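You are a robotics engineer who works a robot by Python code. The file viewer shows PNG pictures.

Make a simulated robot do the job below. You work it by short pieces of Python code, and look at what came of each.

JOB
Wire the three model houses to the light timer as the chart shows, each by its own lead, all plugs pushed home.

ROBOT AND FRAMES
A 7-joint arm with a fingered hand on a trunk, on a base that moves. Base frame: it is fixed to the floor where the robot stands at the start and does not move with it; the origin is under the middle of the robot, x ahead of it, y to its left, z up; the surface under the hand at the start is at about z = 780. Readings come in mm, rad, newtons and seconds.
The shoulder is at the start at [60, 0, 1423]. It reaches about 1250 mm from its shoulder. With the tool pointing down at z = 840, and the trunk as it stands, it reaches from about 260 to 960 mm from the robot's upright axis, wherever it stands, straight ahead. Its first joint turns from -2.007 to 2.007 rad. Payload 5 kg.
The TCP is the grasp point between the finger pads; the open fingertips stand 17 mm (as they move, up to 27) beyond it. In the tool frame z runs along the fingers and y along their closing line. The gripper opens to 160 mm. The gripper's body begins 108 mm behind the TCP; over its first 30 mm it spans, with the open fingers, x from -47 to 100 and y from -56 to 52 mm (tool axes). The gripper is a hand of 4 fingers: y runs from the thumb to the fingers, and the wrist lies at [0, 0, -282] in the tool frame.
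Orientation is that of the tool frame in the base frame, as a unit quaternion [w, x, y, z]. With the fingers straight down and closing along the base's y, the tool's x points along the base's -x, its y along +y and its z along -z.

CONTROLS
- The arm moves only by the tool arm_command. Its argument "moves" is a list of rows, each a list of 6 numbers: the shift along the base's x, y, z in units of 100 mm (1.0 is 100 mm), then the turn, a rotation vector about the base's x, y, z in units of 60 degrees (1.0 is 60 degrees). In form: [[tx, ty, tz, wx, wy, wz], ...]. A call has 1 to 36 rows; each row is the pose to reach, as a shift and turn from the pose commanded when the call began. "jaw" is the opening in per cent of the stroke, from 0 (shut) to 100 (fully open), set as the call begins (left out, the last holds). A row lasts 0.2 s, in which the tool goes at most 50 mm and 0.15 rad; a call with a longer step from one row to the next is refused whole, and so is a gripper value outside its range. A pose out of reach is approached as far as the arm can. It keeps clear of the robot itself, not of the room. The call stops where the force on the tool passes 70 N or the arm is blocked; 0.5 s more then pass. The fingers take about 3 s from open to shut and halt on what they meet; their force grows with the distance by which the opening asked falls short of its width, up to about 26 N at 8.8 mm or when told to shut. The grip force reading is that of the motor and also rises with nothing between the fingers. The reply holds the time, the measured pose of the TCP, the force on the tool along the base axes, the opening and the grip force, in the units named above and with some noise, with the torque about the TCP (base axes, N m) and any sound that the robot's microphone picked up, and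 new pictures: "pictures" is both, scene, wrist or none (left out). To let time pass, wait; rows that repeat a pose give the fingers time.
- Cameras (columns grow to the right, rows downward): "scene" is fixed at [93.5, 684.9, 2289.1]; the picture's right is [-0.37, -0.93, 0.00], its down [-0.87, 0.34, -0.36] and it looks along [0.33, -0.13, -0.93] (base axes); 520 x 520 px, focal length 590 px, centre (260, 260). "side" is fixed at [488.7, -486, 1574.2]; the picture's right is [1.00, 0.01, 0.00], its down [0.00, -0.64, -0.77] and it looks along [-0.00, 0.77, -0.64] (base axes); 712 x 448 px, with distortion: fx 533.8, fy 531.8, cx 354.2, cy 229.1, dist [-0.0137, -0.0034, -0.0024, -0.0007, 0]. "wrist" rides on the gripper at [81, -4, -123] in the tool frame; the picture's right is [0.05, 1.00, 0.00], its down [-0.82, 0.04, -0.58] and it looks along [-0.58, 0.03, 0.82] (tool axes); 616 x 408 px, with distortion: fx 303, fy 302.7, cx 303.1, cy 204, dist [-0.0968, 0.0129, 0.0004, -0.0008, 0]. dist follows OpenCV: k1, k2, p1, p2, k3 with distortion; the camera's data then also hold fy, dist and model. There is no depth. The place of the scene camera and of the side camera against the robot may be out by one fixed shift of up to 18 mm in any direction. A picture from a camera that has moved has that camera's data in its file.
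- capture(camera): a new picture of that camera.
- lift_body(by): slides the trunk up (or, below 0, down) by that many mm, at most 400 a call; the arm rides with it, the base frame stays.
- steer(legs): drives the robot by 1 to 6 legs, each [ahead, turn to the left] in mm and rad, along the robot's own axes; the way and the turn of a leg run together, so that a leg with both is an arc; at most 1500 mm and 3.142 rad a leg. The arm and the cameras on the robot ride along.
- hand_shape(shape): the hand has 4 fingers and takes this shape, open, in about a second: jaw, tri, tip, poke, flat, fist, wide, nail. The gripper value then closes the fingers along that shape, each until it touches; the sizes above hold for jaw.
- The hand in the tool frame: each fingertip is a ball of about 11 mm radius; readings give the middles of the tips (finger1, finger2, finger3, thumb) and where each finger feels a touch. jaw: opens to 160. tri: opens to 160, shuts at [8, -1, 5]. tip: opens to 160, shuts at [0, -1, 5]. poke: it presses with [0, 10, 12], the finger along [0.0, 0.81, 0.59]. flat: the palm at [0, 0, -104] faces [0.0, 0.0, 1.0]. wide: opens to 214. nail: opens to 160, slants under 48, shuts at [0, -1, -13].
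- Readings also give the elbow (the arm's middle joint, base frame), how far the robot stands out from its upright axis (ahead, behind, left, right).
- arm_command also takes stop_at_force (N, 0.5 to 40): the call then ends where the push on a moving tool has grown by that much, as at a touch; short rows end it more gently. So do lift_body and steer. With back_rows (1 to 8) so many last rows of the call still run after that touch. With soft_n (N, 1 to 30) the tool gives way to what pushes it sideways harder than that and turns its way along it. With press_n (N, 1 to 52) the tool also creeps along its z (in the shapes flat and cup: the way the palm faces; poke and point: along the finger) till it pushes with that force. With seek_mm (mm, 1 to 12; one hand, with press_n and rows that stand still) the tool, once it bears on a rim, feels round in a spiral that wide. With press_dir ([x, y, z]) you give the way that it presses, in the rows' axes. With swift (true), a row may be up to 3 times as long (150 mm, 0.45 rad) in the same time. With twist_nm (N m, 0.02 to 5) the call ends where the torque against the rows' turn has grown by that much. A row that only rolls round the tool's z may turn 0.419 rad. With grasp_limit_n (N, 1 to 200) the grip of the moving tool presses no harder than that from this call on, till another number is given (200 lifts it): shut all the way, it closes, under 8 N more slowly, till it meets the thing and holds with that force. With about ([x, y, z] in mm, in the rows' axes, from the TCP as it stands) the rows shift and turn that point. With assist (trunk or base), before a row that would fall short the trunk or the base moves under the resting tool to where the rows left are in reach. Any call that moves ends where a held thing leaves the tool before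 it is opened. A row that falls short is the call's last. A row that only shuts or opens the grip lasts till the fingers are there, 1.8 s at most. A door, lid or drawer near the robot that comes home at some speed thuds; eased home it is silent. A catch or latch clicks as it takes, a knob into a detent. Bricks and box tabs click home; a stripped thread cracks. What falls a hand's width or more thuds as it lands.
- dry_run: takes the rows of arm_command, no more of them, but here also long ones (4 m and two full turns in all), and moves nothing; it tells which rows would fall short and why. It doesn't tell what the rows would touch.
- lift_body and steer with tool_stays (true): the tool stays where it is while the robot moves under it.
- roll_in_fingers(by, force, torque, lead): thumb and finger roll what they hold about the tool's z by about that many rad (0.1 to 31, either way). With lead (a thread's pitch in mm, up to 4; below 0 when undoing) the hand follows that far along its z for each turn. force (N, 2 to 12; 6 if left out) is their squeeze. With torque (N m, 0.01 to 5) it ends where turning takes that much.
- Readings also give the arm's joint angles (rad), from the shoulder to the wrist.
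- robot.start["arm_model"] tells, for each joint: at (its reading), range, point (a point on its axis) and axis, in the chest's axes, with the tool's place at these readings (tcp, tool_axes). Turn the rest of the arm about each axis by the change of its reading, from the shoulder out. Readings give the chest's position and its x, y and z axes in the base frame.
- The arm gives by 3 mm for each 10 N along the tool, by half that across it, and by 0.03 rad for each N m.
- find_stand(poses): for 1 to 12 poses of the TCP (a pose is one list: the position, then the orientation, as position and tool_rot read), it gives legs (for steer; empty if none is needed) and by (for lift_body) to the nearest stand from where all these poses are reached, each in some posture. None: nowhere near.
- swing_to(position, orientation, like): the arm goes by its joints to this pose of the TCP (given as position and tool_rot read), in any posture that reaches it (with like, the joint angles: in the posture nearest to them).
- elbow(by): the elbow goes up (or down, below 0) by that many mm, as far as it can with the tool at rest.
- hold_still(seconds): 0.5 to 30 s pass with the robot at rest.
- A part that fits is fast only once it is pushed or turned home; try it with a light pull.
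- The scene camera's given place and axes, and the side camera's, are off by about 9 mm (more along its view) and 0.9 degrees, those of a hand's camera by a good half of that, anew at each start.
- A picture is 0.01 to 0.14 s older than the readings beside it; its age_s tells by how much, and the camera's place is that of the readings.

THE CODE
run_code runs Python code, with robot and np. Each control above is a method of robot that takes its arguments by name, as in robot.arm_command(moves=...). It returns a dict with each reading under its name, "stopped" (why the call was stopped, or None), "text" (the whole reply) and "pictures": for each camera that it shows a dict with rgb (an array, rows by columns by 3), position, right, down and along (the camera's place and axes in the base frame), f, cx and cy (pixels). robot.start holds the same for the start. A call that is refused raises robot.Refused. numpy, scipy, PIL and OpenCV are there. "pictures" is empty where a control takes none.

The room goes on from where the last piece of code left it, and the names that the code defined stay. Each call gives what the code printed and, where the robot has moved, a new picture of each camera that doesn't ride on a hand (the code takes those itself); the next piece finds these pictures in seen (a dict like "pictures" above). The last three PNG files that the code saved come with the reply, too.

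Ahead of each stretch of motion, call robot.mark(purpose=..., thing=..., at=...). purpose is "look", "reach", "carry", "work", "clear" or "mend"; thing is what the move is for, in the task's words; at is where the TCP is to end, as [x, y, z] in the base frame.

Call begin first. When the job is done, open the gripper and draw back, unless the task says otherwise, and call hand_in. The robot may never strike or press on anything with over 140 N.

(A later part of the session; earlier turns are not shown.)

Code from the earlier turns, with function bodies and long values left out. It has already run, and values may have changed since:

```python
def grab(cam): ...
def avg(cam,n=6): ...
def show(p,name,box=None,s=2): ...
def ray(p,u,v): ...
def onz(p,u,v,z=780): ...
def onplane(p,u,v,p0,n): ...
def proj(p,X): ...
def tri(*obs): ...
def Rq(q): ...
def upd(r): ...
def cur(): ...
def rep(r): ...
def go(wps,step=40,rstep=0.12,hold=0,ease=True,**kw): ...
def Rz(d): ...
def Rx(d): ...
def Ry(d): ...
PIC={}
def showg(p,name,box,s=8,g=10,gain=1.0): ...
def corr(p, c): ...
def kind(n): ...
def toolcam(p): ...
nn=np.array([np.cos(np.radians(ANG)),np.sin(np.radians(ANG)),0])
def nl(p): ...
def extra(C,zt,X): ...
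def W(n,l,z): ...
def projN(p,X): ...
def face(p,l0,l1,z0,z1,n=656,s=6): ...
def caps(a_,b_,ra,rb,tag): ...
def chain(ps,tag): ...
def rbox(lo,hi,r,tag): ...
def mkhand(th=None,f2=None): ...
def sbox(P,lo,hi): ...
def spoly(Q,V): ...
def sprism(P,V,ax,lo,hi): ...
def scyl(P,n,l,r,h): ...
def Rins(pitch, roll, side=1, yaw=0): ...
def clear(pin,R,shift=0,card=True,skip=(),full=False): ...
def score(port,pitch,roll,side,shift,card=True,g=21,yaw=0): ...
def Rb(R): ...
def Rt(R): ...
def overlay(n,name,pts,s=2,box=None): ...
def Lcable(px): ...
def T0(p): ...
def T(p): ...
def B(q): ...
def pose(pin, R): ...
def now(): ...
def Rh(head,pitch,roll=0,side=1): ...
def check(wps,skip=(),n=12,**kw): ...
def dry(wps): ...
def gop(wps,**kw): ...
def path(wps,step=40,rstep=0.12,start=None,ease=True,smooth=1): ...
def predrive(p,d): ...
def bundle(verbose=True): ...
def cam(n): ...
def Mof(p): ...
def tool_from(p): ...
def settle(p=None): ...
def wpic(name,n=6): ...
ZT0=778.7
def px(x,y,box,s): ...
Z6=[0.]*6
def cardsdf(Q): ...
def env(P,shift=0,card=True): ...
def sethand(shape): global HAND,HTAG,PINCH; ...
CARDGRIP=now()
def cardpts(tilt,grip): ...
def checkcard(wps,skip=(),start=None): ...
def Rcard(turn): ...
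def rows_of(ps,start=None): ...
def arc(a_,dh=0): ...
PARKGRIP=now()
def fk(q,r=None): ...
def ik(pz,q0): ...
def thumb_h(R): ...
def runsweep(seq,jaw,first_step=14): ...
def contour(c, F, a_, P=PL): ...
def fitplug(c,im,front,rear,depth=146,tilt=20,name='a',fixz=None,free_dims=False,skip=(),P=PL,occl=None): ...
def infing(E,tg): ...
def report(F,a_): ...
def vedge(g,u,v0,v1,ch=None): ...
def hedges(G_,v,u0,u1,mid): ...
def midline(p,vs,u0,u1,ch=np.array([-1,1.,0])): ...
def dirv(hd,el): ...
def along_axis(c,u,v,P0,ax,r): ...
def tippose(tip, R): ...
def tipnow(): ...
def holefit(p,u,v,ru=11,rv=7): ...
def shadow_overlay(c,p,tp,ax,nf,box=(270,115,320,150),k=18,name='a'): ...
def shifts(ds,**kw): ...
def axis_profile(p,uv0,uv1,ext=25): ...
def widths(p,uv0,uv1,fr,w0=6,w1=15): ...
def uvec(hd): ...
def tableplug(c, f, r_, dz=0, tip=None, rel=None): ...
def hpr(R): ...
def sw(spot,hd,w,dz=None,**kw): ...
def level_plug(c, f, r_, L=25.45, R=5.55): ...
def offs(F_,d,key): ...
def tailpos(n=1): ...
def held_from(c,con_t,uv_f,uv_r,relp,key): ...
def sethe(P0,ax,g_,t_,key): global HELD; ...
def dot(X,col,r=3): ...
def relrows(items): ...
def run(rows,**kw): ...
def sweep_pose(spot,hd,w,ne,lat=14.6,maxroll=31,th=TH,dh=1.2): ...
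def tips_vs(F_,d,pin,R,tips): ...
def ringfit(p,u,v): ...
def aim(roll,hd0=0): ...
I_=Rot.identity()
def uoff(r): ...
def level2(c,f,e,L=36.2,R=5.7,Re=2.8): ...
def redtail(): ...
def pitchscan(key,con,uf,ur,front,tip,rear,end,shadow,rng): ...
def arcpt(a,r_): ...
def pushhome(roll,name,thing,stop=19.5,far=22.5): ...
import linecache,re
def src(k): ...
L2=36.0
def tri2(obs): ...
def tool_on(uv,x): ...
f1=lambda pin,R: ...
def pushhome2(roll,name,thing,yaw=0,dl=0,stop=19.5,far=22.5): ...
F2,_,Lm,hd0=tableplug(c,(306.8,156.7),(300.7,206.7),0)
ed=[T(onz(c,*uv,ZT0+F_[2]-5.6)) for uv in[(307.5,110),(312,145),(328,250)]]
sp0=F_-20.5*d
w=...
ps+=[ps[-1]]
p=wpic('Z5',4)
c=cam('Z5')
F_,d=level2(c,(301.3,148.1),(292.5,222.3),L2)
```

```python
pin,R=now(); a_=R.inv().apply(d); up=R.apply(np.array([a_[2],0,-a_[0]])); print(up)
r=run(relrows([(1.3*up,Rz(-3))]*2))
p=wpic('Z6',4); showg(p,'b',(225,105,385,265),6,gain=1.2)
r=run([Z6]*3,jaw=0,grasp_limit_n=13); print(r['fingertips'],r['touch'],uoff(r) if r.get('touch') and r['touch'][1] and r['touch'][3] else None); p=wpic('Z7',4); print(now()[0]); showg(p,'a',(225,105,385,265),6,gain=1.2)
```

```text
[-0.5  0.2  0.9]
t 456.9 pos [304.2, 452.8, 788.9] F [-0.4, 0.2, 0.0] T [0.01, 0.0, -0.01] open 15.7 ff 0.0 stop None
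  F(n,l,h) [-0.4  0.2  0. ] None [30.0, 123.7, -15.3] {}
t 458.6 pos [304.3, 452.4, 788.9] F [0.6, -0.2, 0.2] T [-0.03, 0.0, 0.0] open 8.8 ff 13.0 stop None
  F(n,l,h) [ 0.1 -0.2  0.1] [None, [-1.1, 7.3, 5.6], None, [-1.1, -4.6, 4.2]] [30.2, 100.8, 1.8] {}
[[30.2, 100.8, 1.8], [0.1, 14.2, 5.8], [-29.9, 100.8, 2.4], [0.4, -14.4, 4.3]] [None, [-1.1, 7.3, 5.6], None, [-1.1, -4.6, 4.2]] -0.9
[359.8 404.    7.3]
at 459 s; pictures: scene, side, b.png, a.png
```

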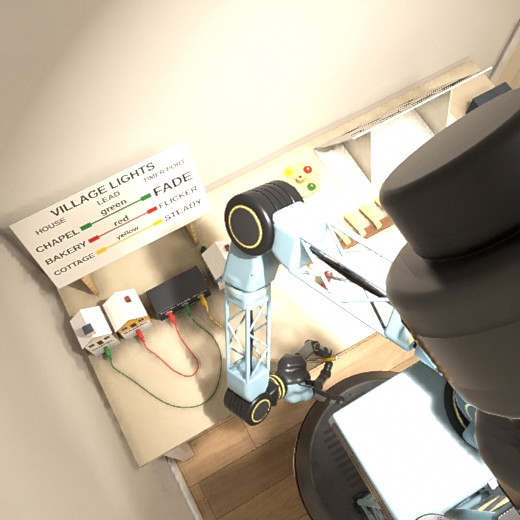

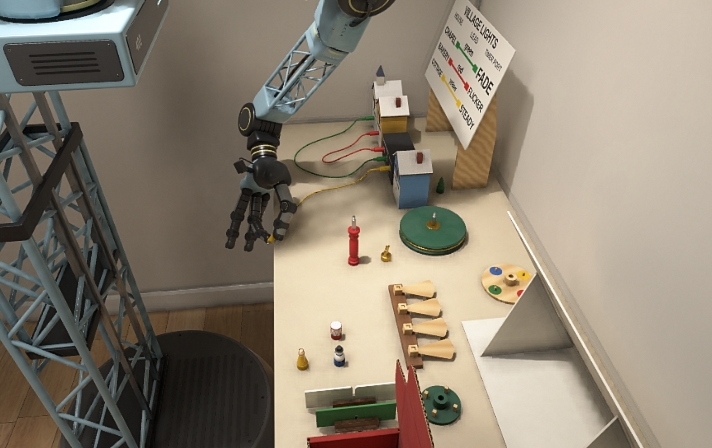

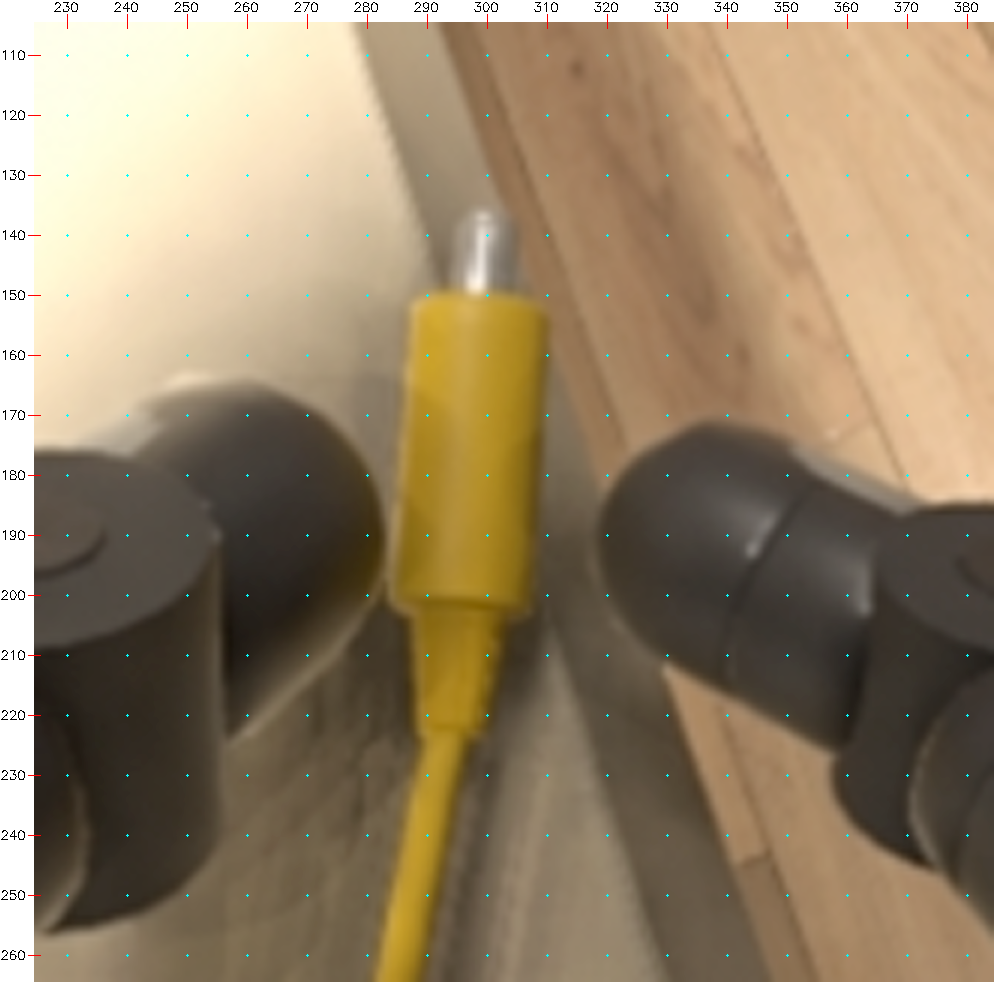

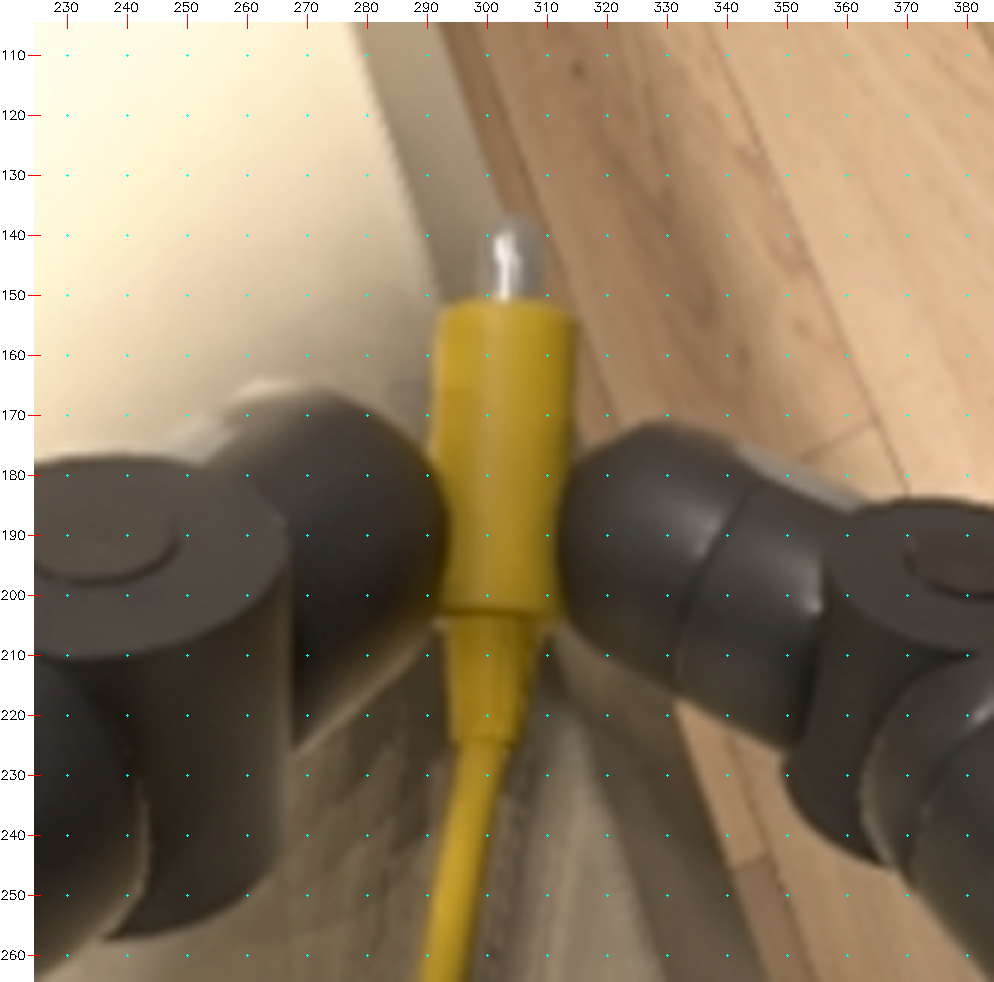

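```python
p_,R_=now()
wK=[(p_+[-1.5,4,22],Rh(250,48,-27)),((398,445,75),Rh(274,48,-11)),((480,490,90),Rh(326,47,4)),((570,517,62),Rh(359,47,11)),((606,519,40),Rh(360,47,12))]
ck=check(wK[1:],start=pose(*wK[0])); print(ck,[round(float(np.linalg.norm(np.array(w[0])-w[1].apply([0.68,0,0.73])*16-[623,611,33]))) for w in [(p_,R_)]+wK]); t_=dry(wK+[((641,519,34),Rh(360,47,12))]); print(t_)
print(clear(np.array([641,521.2,34]),Rh(0,47,12),card=False,full=True)[:4])
if 'every row' in t_ and ck[0][0]>12:
    robot.mark(purpose='carry',thing='yellow lead, second plug to the COTTAGE port',at=[float(v) for v in pose((628,519,34),Rh(0,47,12))[0]])
    ps=path([pose(*wK[0])],step=8,ease=False); ps+=path([pose(*w) for w in wK[1:]],step=22,rstep=0.1,start=ps[-1],smooth=2); ps+=[ps[-1]]; print(len(ps))
    r=run(rows_of(ps)); print(r['joint angles'],uoff(r),r['fingertips'])
    p=wpic('Z8',12); print(now()[0],hpr(now()[1])); show(p,'w',s=2); showg(p,'a',(235,75,345,235),s=7,g=10,gain=1.0)
```

```text
((17.3, 'table', 'f2'), [361.0, 411.0, 33.0]) [322, 320, 275, 201, 120, 98]
every row is in reach
fingertips at the last pose, as now bent (base frame): [[601.0, 504.0, 858.0], [573.0, 582.0, 816.0], [562.0, 490.0, 815.0], [568.0, 610.0, 812.0]]
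[(6.2, 'cot', 'thumb'), (17.2, 'table', 'thumb'), (24.9, 'disc', 'curl'), (33.6, 'timer', 'thumb')]
28
t 464.7 pos [532.2, 590.8, 823.1] F [-0.2, 0.3, -0.1] T [0.01, 0.02, 0.02] open 8.7 ff 13.2 stop None
  F(n,l,h) [-0.2  0.3 -0.1] [None, [0.7, 6.7, 5.8], None, [0.3, -5.5, 3.6]] [30.4, 95.1, 4.5] {}
[-0.463, 1.459, 0.178, 2.046, -2.477, 1.234, -1.749] 0.4 [[30.4, 95.1, 4.5], [0.1, 14.2, 5.8], [-30.3, 94.6, 4.0], [0.4, -14.4, 4.3]]
[605.5 517.9  39.3] [360.   47.2  12. ]
at 465 s; pictures: scene, side, w.png, a.png
```

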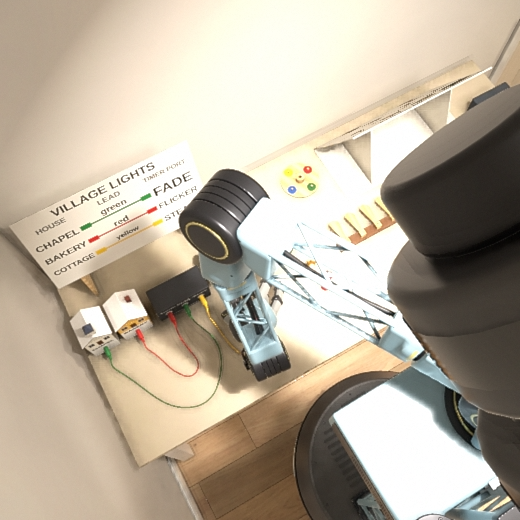

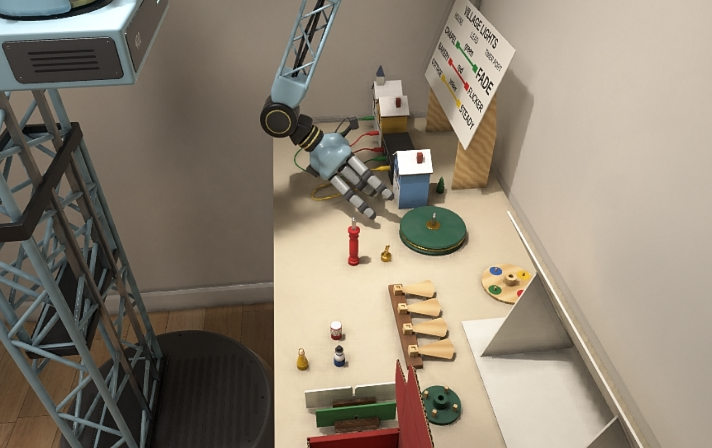

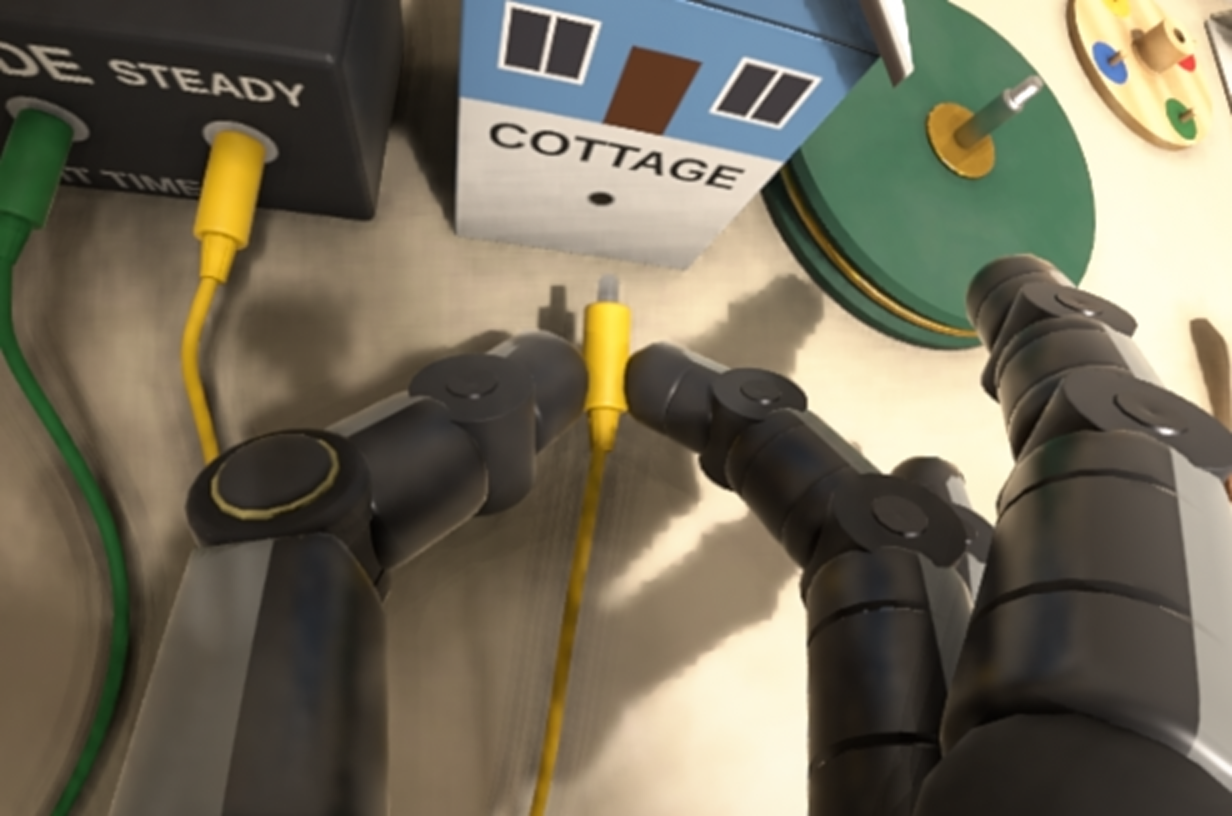

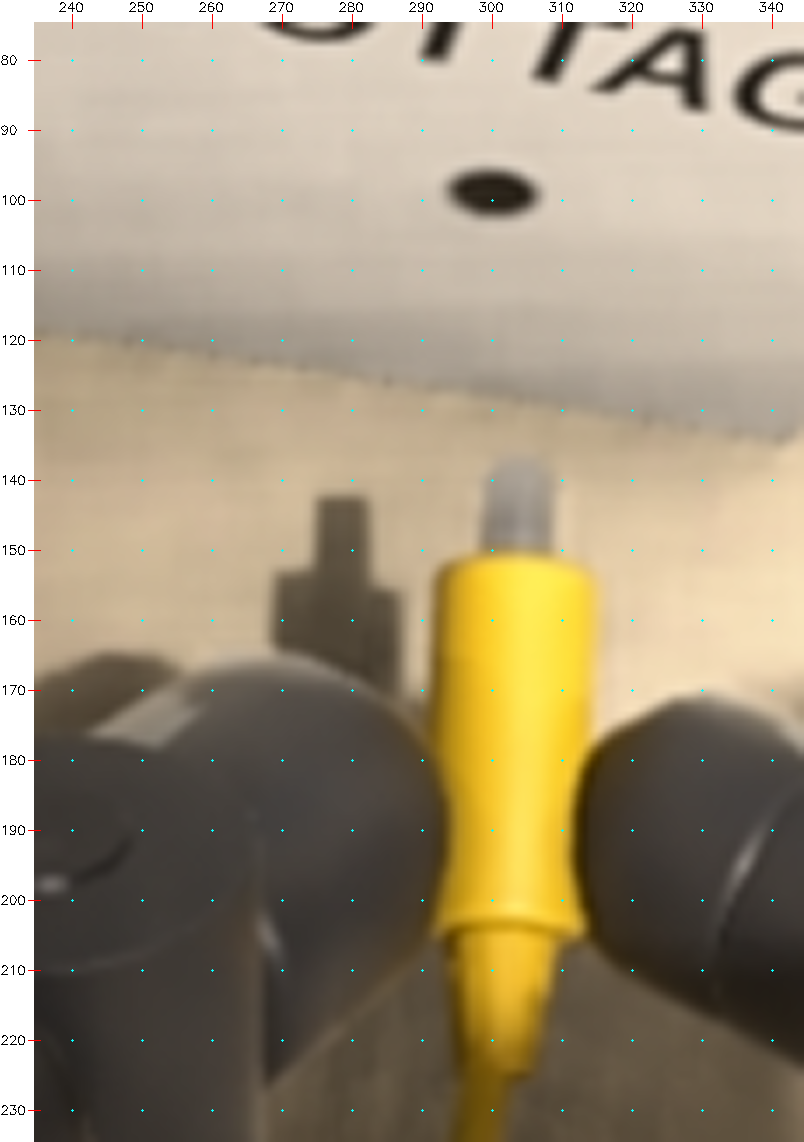

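```python
c=cam('Z8'); p=PIC['Z8']; g=p['rgb'].astype(float); h=holefit(p,300.2,99); print(h)
E_=[T(onz(c,u,vedge(g,u,int(118.7+(u-235)*0.148)-4,int(118.7+(u-235)*0.148)+5,np.array([1,0,-1.])),ZT0)) for u in range(238,340,10)]; print(np.round(E_,1)[:,0].tolist()); nf=np.median([e[0] for e in E_])
HOLE=T(onplane(c,*h[:2],B((nf,0,0)),nn)); print('hole',HOLE)
E2=[T(onz(c,u,vedge(g,u,int(100.5+(u-125)*0.135)-4,int(100.5+(u-125)*0.135)+5),ZT0)) for u in range(132,182,10)]; print('timer',np.round(E2,1)[:,0].tolist())
m=widths(p,(303.6,151),(302.6,203),np.linspace(.1,.4,4),8,14); print(m.round(2).tolist()); m2=widths(p,(302.3,204),(301,224),[.3,.6,.85],3,9); print(m2.round(2).tolist())
con=np.array([0.0,0.4,4.8]); pitchscan('Z8',con,m[1,:2],(301.8,213),(303.7,150.5),(304,136.6),(302.5,203.0),(301,224.3),(278.7,142.3),(44,46,48,50,52,54))
```

```text
(np.float64(300.0605058464238), np.float64(98.98113621408203), np.float64(12.515753089487934), np.float64(6.614147816012661))
[658.9, 658.9, 658.9, 659.0, 658.9, 658.9, 658.9, 658.9, 658.9, 658.8, 658.9]
hole [658.9 518.7  34.2]
timer [659.9, 660.0, 660.0, 660.1, 659.9]
[[303.05, 156.19, 23.1], [302.95, 161.39, 23.3], [302.7, 166.59, 23.2], [302.5, 171.79, 23.4]]
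[[302.36, 210.03, 12.1], [301.67, 216.01, 11.1], [301.24, 221.0, 9.7]]
44 hd 1.7 el 2.9 g 19.2 L 25.39 f-e 35.01 NL 8.4 tip [632.8 517.6  41.2] light [0.345, 0.152] exp [np.float64(0.34), np.float64(0.208)] daz -7.6
46 hd 1.2 el 1.0 g 19.2 L 25.67 f-e 35.21 NL 8.7 tip [633.1 517.4  40.3] light [0.343, 0.161] exp [np.float64(0.341), np.float64(0.208)] daz -6.3
48 hd 0.8 el -1.0 g 19.3 L 25.99 f-e 35.46 NL 9.0 tip [633.5 517.1  39.3] light [0.342, 0.171] exp [np.float64(0.341), np.float64(0.208)] daz -4.8
50 hd 0.3 el -2.9 g 19.4 L 26.36 f-e 35.77 NL 9.3 tip [633.9 516.9  38.3] light [0.341, 0.182] exp [np.float64(0.341), np.float64(0.208)] daz -3.3
52 hd -0.2 el -4.8 g 19.6 L 26.76 f-e 36.12 NL 9.7 tip [634.3 516.7  37.3] light [0.339, 0.193] exp [np.float64(0.341), np.float64(0.208)] daz -1.7
54 hd -0.7 el -6.8 g 19.7 L 27.21 f-e 36.53 NL 10.0 tip [634.7 516.4  36.3] light [0.337, 0.205] exp [np.float64(0.341), np.float64(0.208)] daz 0.1
at 465 s; pictures: none, as the robot has not moved
```

```python
P0,ax=held_from(c,con,m[1,:2],(301.8,213),49,'Z8'); sethe(P0,ax,19.35,28.5,'Z8')
R5,x=aim(12); print(x); w=[tippose(HOLE+[-4.5,0,0],R5)]; print(w[0][0],check(w))
r=gop(w,step=4.5,rstep=0.03,hold=2,stop_at_force=3,grasp_limit_n=24); print(r['fingertips'],r['touch'],uoff(r))
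p=wpic('Z9',12); c=cam('Z9'); print(tipnow(),hpr(now()[1])); showg(p,'a',(255,110,345,230),s=8,g=10,gain=1.0)
```

```text
{'con': array([-0. ,  0.4,  4.8]), 'ax': array([ 0.7, -0. ,  0.8]), 'g': 19.35, 't': 28.5, 'tip': array([18.7, -0.1, 26.3])}
[-1.  49.2]
[626.2 519.9  33.7] ((16.8, 'table', 'thumb'), [626.0, 520.0, 34.0])
t 466.4 pos [553.4, 596.1, 816.5] F [0.8, -0.1, 0.2] T [0.0, 0.02, 0.01] open 8.2 ff 23.3 stop None
  pinch [628.6 521.1  34.3]
[[30.4, 95.1, 4.5], [0.1, 14.2, 5.8], [-30.3, 94.6, 4.0], [0.0, -15.4, 2.6]] [None, [0.4, 5.8, 5.0], None, [-0.6, -5.3, 4.6]] -0.5
[654.8 518.7  34.7] [359.1  49.2  11.9]
at 466 s; pictures: scene, side, a.png
```

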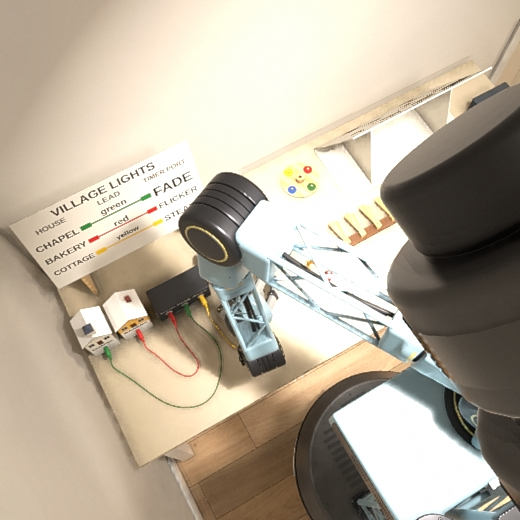

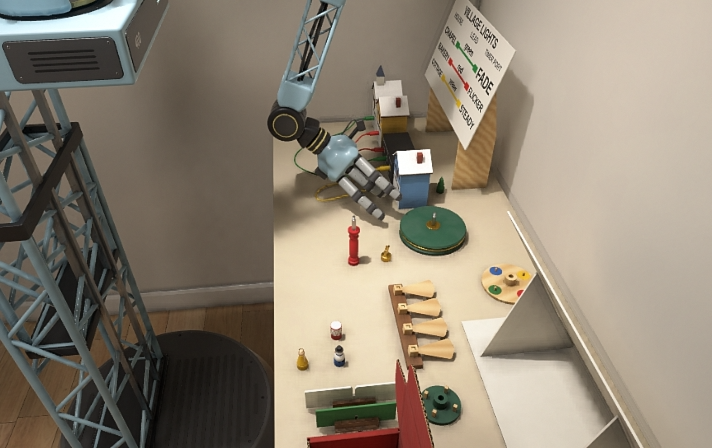

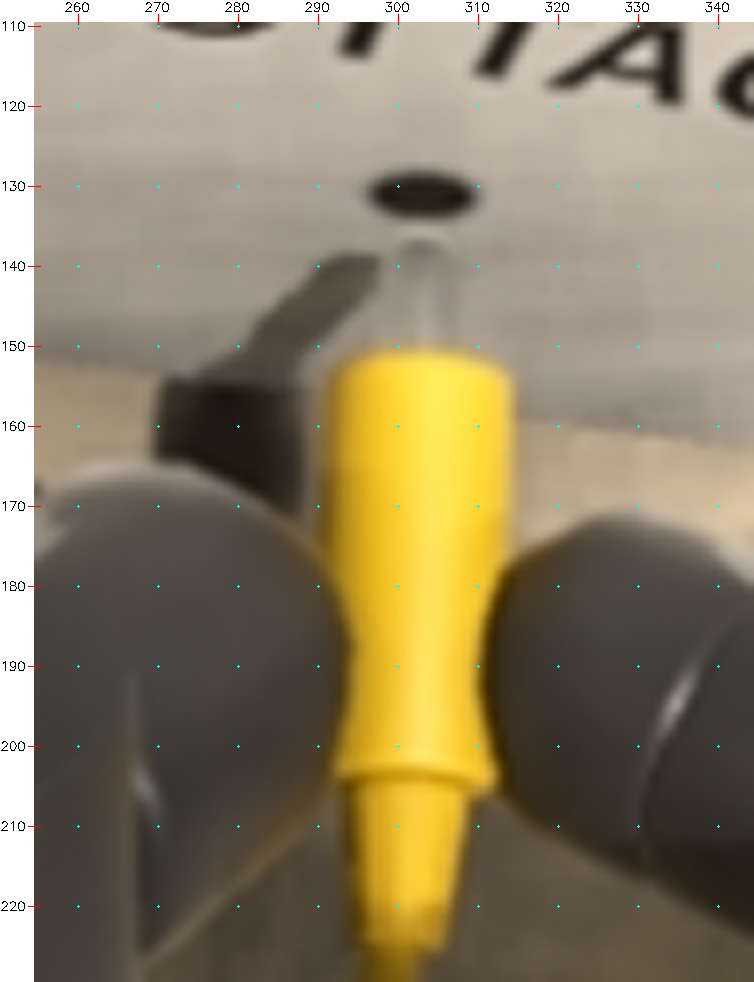

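```python
g=p['rgb'].astype(float); h=holefit(p,303,131.1,11,5); print(h)
E_=[T(onz(c,u,vedge(g,u,int(152+(u-255)*0.12)-4,int(152+(u-255)*0.12)+5,np.array([1,0,-1.])),ZT0)) for u in (240,246,252,258,264,321,328,335,342,350)]; print(np.round(E_,1)[:,0].tolist()); nf=np.median([e[0] for e in E_])
H_=T(onplane(c,*h[:2],B((nf,0,0)),nn)); print('hole',H_,'tip',tipnow(),H_-tipnow(),proj(c,B(tipnow())))
pitchscan('Z9',np.array([-0.1,0.2,4.8]),(302.7,161),(301.5,213),(303,150.4),(302.7,136.7),(302.2,203.2),(300.6,224.3),None,(46,48,50,52))
S=T(onplane(c,293.6,138.7,B((nf,0,0)),nn)); print('shadow top',S)
for ly in (0.18,0.21):
    o,dr=ray(c,302.7,136.7); Ld_=B((0,0,0))-B((0.35,ly,-1.0)); A2=np.c_[dr,-Ld_]; st=np.linalg.lstsq(A2,B(S)-o,rcond=None)[0]; print(ly,T(o+st[0]*dr),T(B(S)+st[1]*Ld_))
```

```text
(np.float64(303.02416737738184), np.float64(131.26466001364906), np.float64(13.807962028149825), np.float64(6.140137714798742))
[659.5, 659.4, 659.4, 659.5, 659.4, 659.3, 659.3, 659.2, 659.2, 661.7]
hole [659.4 518.8  33.7] tip [654.8 518.7  34.7] [ 4.6  0.1 -1. ] [303.5 138.6]
46 hd 0.7 el 2.9 g 19.4 L 25.82 f-e 35.27 NL 8.6 tip [654.2 519.1  36.1]
48 hd 0.3 el 1.0 g 19.5 L 26.15 f-e 35.53 NL 8.9 tip [654.6 518.9  35.1]
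50 hd -0.2 el -1.0 g 19.6 L 26.51 f-e 35.83 NL 9.2 tip [655.  518.7  34.1]
52 hd -0.7 el -2.9 g 19.7 L 26.92 f-e 36.19 NL 9.5 tip [655.4 518.4  33.1]
shadow top [659.4 521.6  23.9]
0.18 [655.2 519.4  35.9] [655.2 519.4  35.9]
0.21 [655.5 519.2  35.2] [655.5 519.2  35.2]
at 466 s; pictures: none, as the robot has not moved
```

```python
robot.mark(purpose="work",thing="push the yellow plug home in the COTTAGE port",at=[float(x) for x in cur()[0]+14*nn])
t0_=tipnow(); dl,dh=-0.1,-0.6
r=run(relrows([((0.9,dl,dh),I_)]+[((x,dl,dh),I_) for x in np.arange(2.1,10.4,1.15)]),stop_at_force=3.5); print(r['fingertips'],uoff(r))
p=wpic('Z10',8); c=cam('Z10'); print(tipnow()-t0_); showg(p,'a',(278,122,328,172),s=16,g=5,gain=1.0)
```

```text
t 468.5 pos [558.9, 596.2, 817.0] F [-0.4, -0.3, 0.2] T [0.01, 0.04, 0.02] open 8.2 ff 23.8 stop stopped in row 8: the force on the tool changed by as much as was asked; the commanded pose now lies on the row's line, as far along as the tool got
  F(n,l,h) [-0.4 -0.2  0.2] [None, [0.3, 5.9, 5.0], None, [0.0, -4.5, 4.0]] [30.4, 95.1, 4.5] {}
[[30.4, 95.1, 4.5], [0.1, 14.2, 5.8], [-30.3, 94.6, 4.0], [0.0, -15.4, 2.6]] -0.1
[ 6.  -1.1  0.4]
at 469 s; pictures: scene, side, a.png
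```

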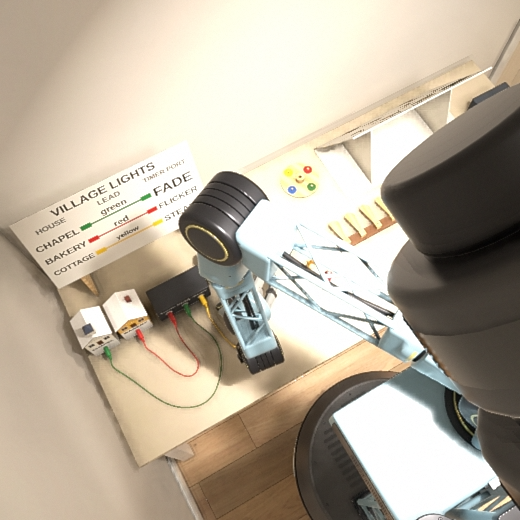

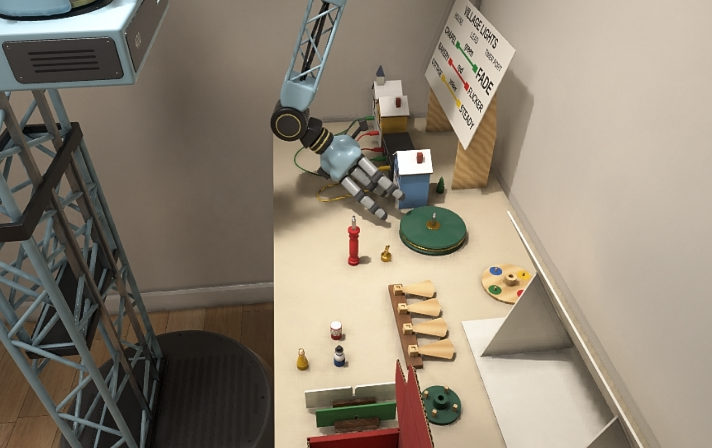

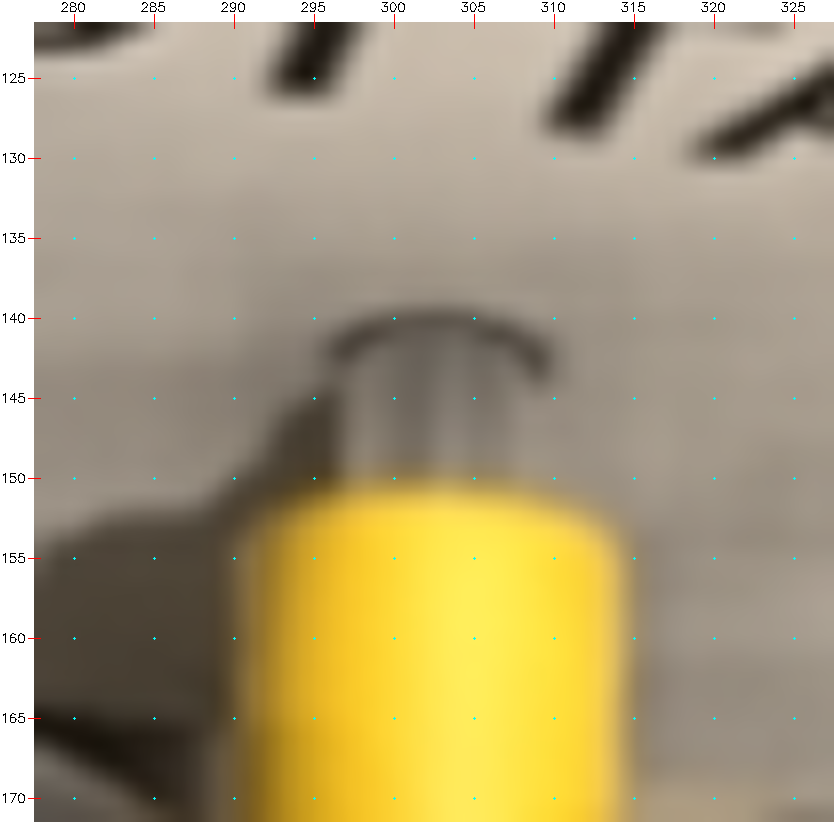

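```python
r=pushhome2(12,'Z11','yellow plug in the COTTAGE port')
```

```text
t 471.6 pos [566.3, 598.1, 819.0] F [-5.0, -0.3, 0.3] T [0.01, 0.02, -0.03] open 8.6 ff 24.0 stop stopped in row 13: the force on the tool changed by as much as was asked; the commanded pose now lies on the row's line, as far along as the tool got
  F(n,l,h) [-5.   0.3  0.3] [None, [-0.6, 5.8, 5.2], None, [0.4, -4.6, 3.7]] [30.4, 95.1, 4.5] {'heard': 'snap'}
-0.7
[7.2 1.2 0.6] [359.2  48.5  12. ]
t 473.1 pos [564.7, 597.5, 818.1] F [2.5, 0.4, 0.1] T [0.01, -0.03, 0.03] open 8.2 ff 24.6 stop None
  F(n,l,h) [2.9 0.4 0.2] [None, [0.0, 6.2, 5.4], None, [0.0, -5.0, 4.4]] [30.4, 95.1, 4.5] {}
at 473 s; pictures: scene, side, a.png, w.png, b.png
```

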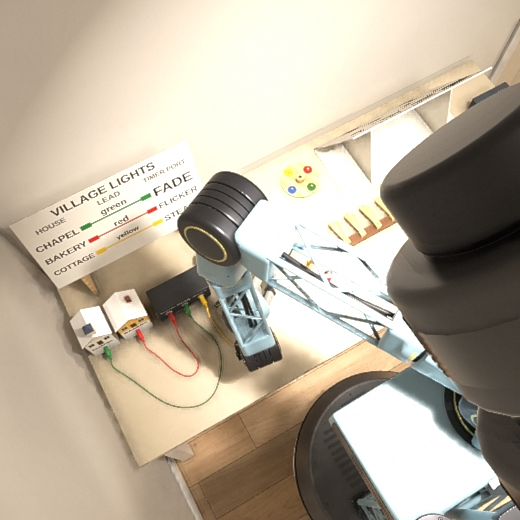

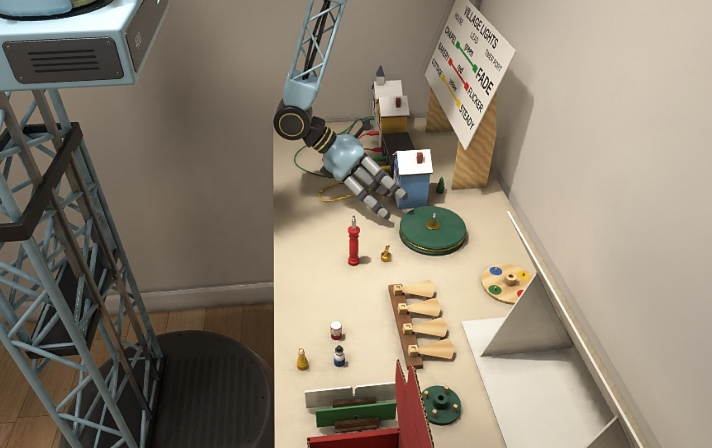

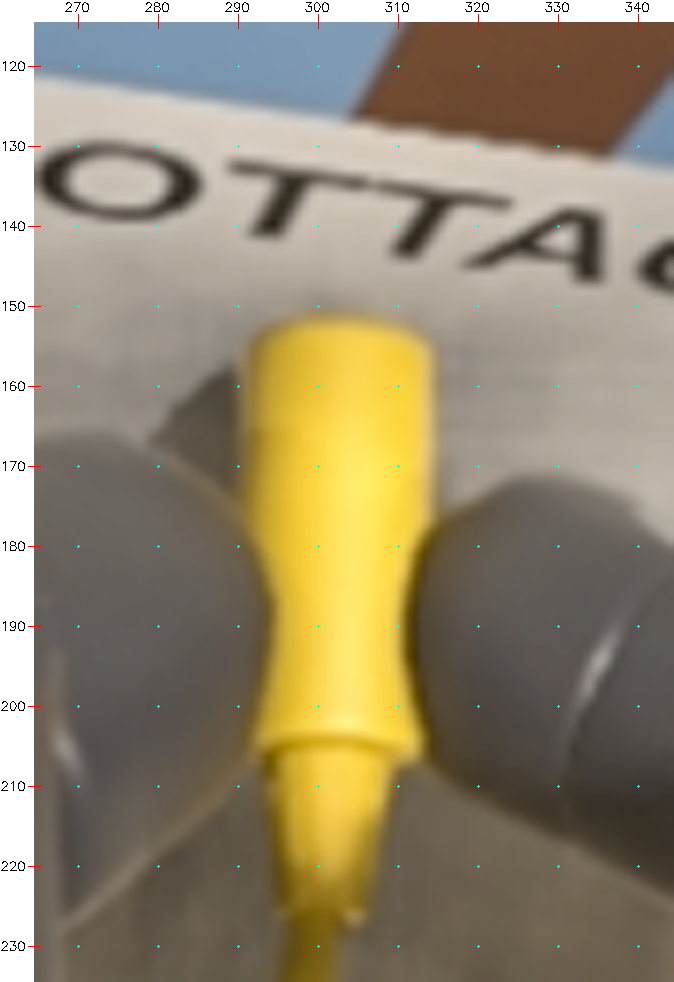

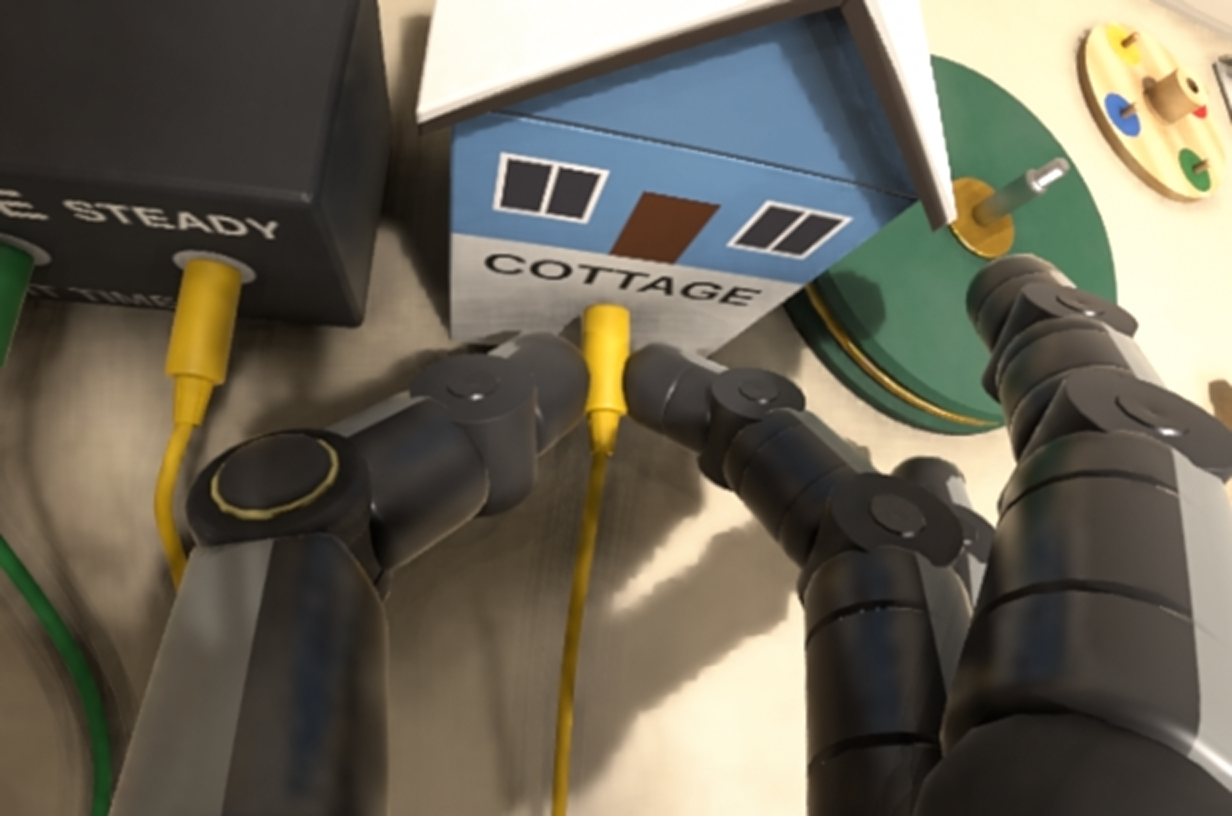

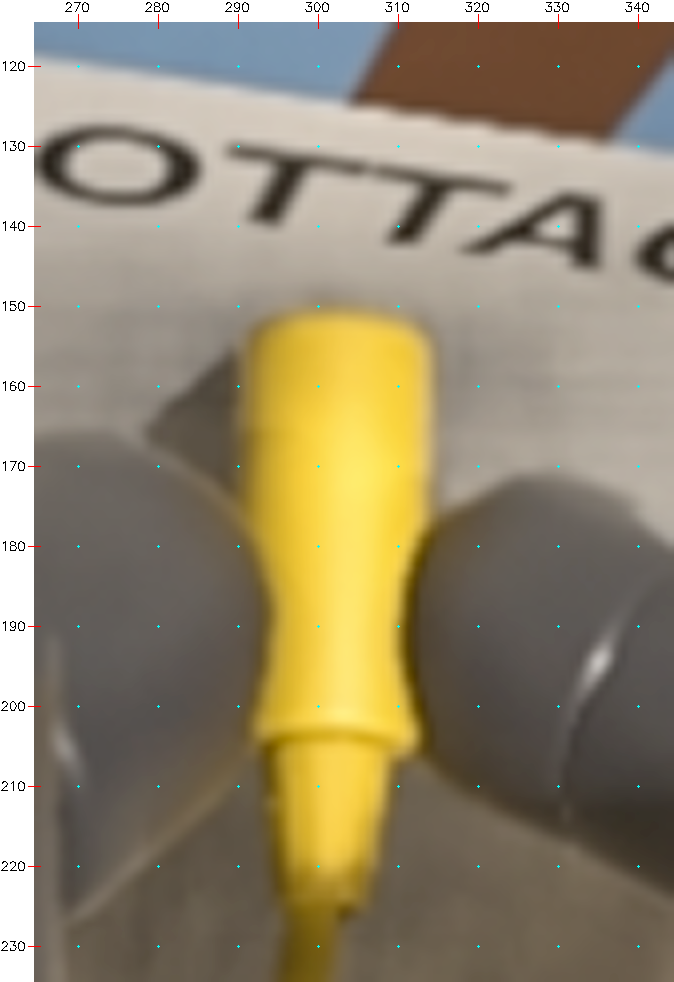

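```python
ks=sorted([k for k in linecache.cache if re.match(r'.*code\d+',k)],key=lambda k:int(re.findall(r'\d+',k)[-1]))
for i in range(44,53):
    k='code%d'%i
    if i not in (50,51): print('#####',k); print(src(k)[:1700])
print(list(PIC.keys())[:40])
print(PARKGRIP[0],hpr(PARKGRIP[1]),CARDGRIP[0],hpr(CARDGRIP[1]))
st=robot.start['pictures']; print(st.keys())
show(st['side'],'a'); show(st['scene'],'b'); show(PIC['C4'],'c')
```

```text
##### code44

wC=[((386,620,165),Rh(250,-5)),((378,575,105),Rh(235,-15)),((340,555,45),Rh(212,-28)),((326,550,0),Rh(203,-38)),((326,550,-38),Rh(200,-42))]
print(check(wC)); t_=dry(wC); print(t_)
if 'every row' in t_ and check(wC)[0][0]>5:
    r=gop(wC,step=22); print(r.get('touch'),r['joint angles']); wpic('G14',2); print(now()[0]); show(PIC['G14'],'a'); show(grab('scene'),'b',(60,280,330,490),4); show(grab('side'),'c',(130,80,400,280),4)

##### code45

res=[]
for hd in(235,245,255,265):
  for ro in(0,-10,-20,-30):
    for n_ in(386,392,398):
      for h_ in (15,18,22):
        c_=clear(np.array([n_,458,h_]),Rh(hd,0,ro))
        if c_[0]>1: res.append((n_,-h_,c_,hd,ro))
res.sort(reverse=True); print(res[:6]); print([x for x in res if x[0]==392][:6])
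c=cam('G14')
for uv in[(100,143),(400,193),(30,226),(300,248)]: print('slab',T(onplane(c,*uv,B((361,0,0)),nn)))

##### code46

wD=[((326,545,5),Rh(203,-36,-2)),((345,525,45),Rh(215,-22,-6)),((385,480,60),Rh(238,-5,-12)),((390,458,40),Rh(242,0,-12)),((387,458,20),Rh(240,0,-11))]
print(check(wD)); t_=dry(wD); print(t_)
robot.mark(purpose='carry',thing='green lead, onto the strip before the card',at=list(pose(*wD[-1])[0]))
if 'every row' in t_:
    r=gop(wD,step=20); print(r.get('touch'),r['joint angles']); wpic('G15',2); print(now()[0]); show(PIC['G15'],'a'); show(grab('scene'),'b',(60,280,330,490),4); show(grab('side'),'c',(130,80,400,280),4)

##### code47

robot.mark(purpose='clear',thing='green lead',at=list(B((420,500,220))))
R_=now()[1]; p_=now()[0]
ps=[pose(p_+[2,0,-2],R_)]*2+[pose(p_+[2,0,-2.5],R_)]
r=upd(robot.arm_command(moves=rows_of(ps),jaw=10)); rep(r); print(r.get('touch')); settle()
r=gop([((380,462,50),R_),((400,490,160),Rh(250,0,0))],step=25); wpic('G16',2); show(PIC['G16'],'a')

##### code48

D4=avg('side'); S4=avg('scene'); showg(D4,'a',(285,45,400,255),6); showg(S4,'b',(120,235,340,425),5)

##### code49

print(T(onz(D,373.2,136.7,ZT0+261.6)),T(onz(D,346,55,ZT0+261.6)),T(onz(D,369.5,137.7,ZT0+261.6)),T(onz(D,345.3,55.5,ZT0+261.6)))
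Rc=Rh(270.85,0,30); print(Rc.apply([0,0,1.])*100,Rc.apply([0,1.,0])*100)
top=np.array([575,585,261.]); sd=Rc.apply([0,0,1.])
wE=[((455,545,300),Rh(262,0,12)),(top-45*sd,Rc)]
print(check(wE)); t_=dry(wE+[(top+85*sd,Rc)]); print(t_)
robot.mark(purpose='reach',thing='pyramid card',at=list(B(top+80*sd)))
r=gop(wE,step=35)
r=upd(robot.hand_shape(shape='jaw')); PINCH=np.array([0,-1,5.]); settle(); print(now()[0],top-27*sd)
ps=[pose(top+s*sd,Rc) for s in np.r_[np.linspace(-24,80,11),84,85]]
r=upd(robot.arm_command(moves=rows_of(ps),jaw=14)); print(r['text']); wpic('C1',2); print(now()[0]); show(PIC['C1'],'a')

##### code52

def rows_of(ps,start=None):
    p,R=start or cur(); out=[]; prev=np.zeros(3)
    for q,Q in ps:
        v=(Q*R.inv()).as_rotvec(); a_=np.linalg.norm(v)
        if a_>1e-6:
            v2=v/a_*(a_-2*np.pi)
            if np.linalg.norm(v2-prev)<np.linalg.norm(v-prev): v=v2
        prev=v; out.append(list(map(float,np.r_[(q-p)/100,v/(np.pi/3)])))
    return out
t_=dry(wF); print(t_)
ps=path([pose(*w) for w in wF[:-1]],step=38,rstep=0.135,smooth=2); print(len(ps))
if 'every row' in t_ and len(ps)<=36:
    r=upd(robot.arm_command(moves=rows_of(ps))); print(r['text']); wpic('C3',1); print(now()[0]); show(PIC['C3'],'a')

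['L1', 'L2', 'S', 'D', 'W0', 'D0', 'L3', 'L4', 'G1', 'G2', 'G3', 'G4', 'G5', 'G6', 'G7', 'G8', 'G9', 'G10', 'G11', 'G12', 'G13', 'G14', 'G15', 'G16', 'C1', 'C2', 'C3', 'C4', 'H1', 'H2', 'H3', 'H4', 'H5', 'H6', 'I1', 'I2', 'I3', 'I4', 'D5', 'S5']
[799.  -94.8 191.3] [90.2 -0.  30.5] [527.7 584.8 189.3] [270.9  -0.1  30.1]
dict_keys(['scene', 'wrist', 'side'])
at 473 s; pictures: a.png, b.png, c.png
```

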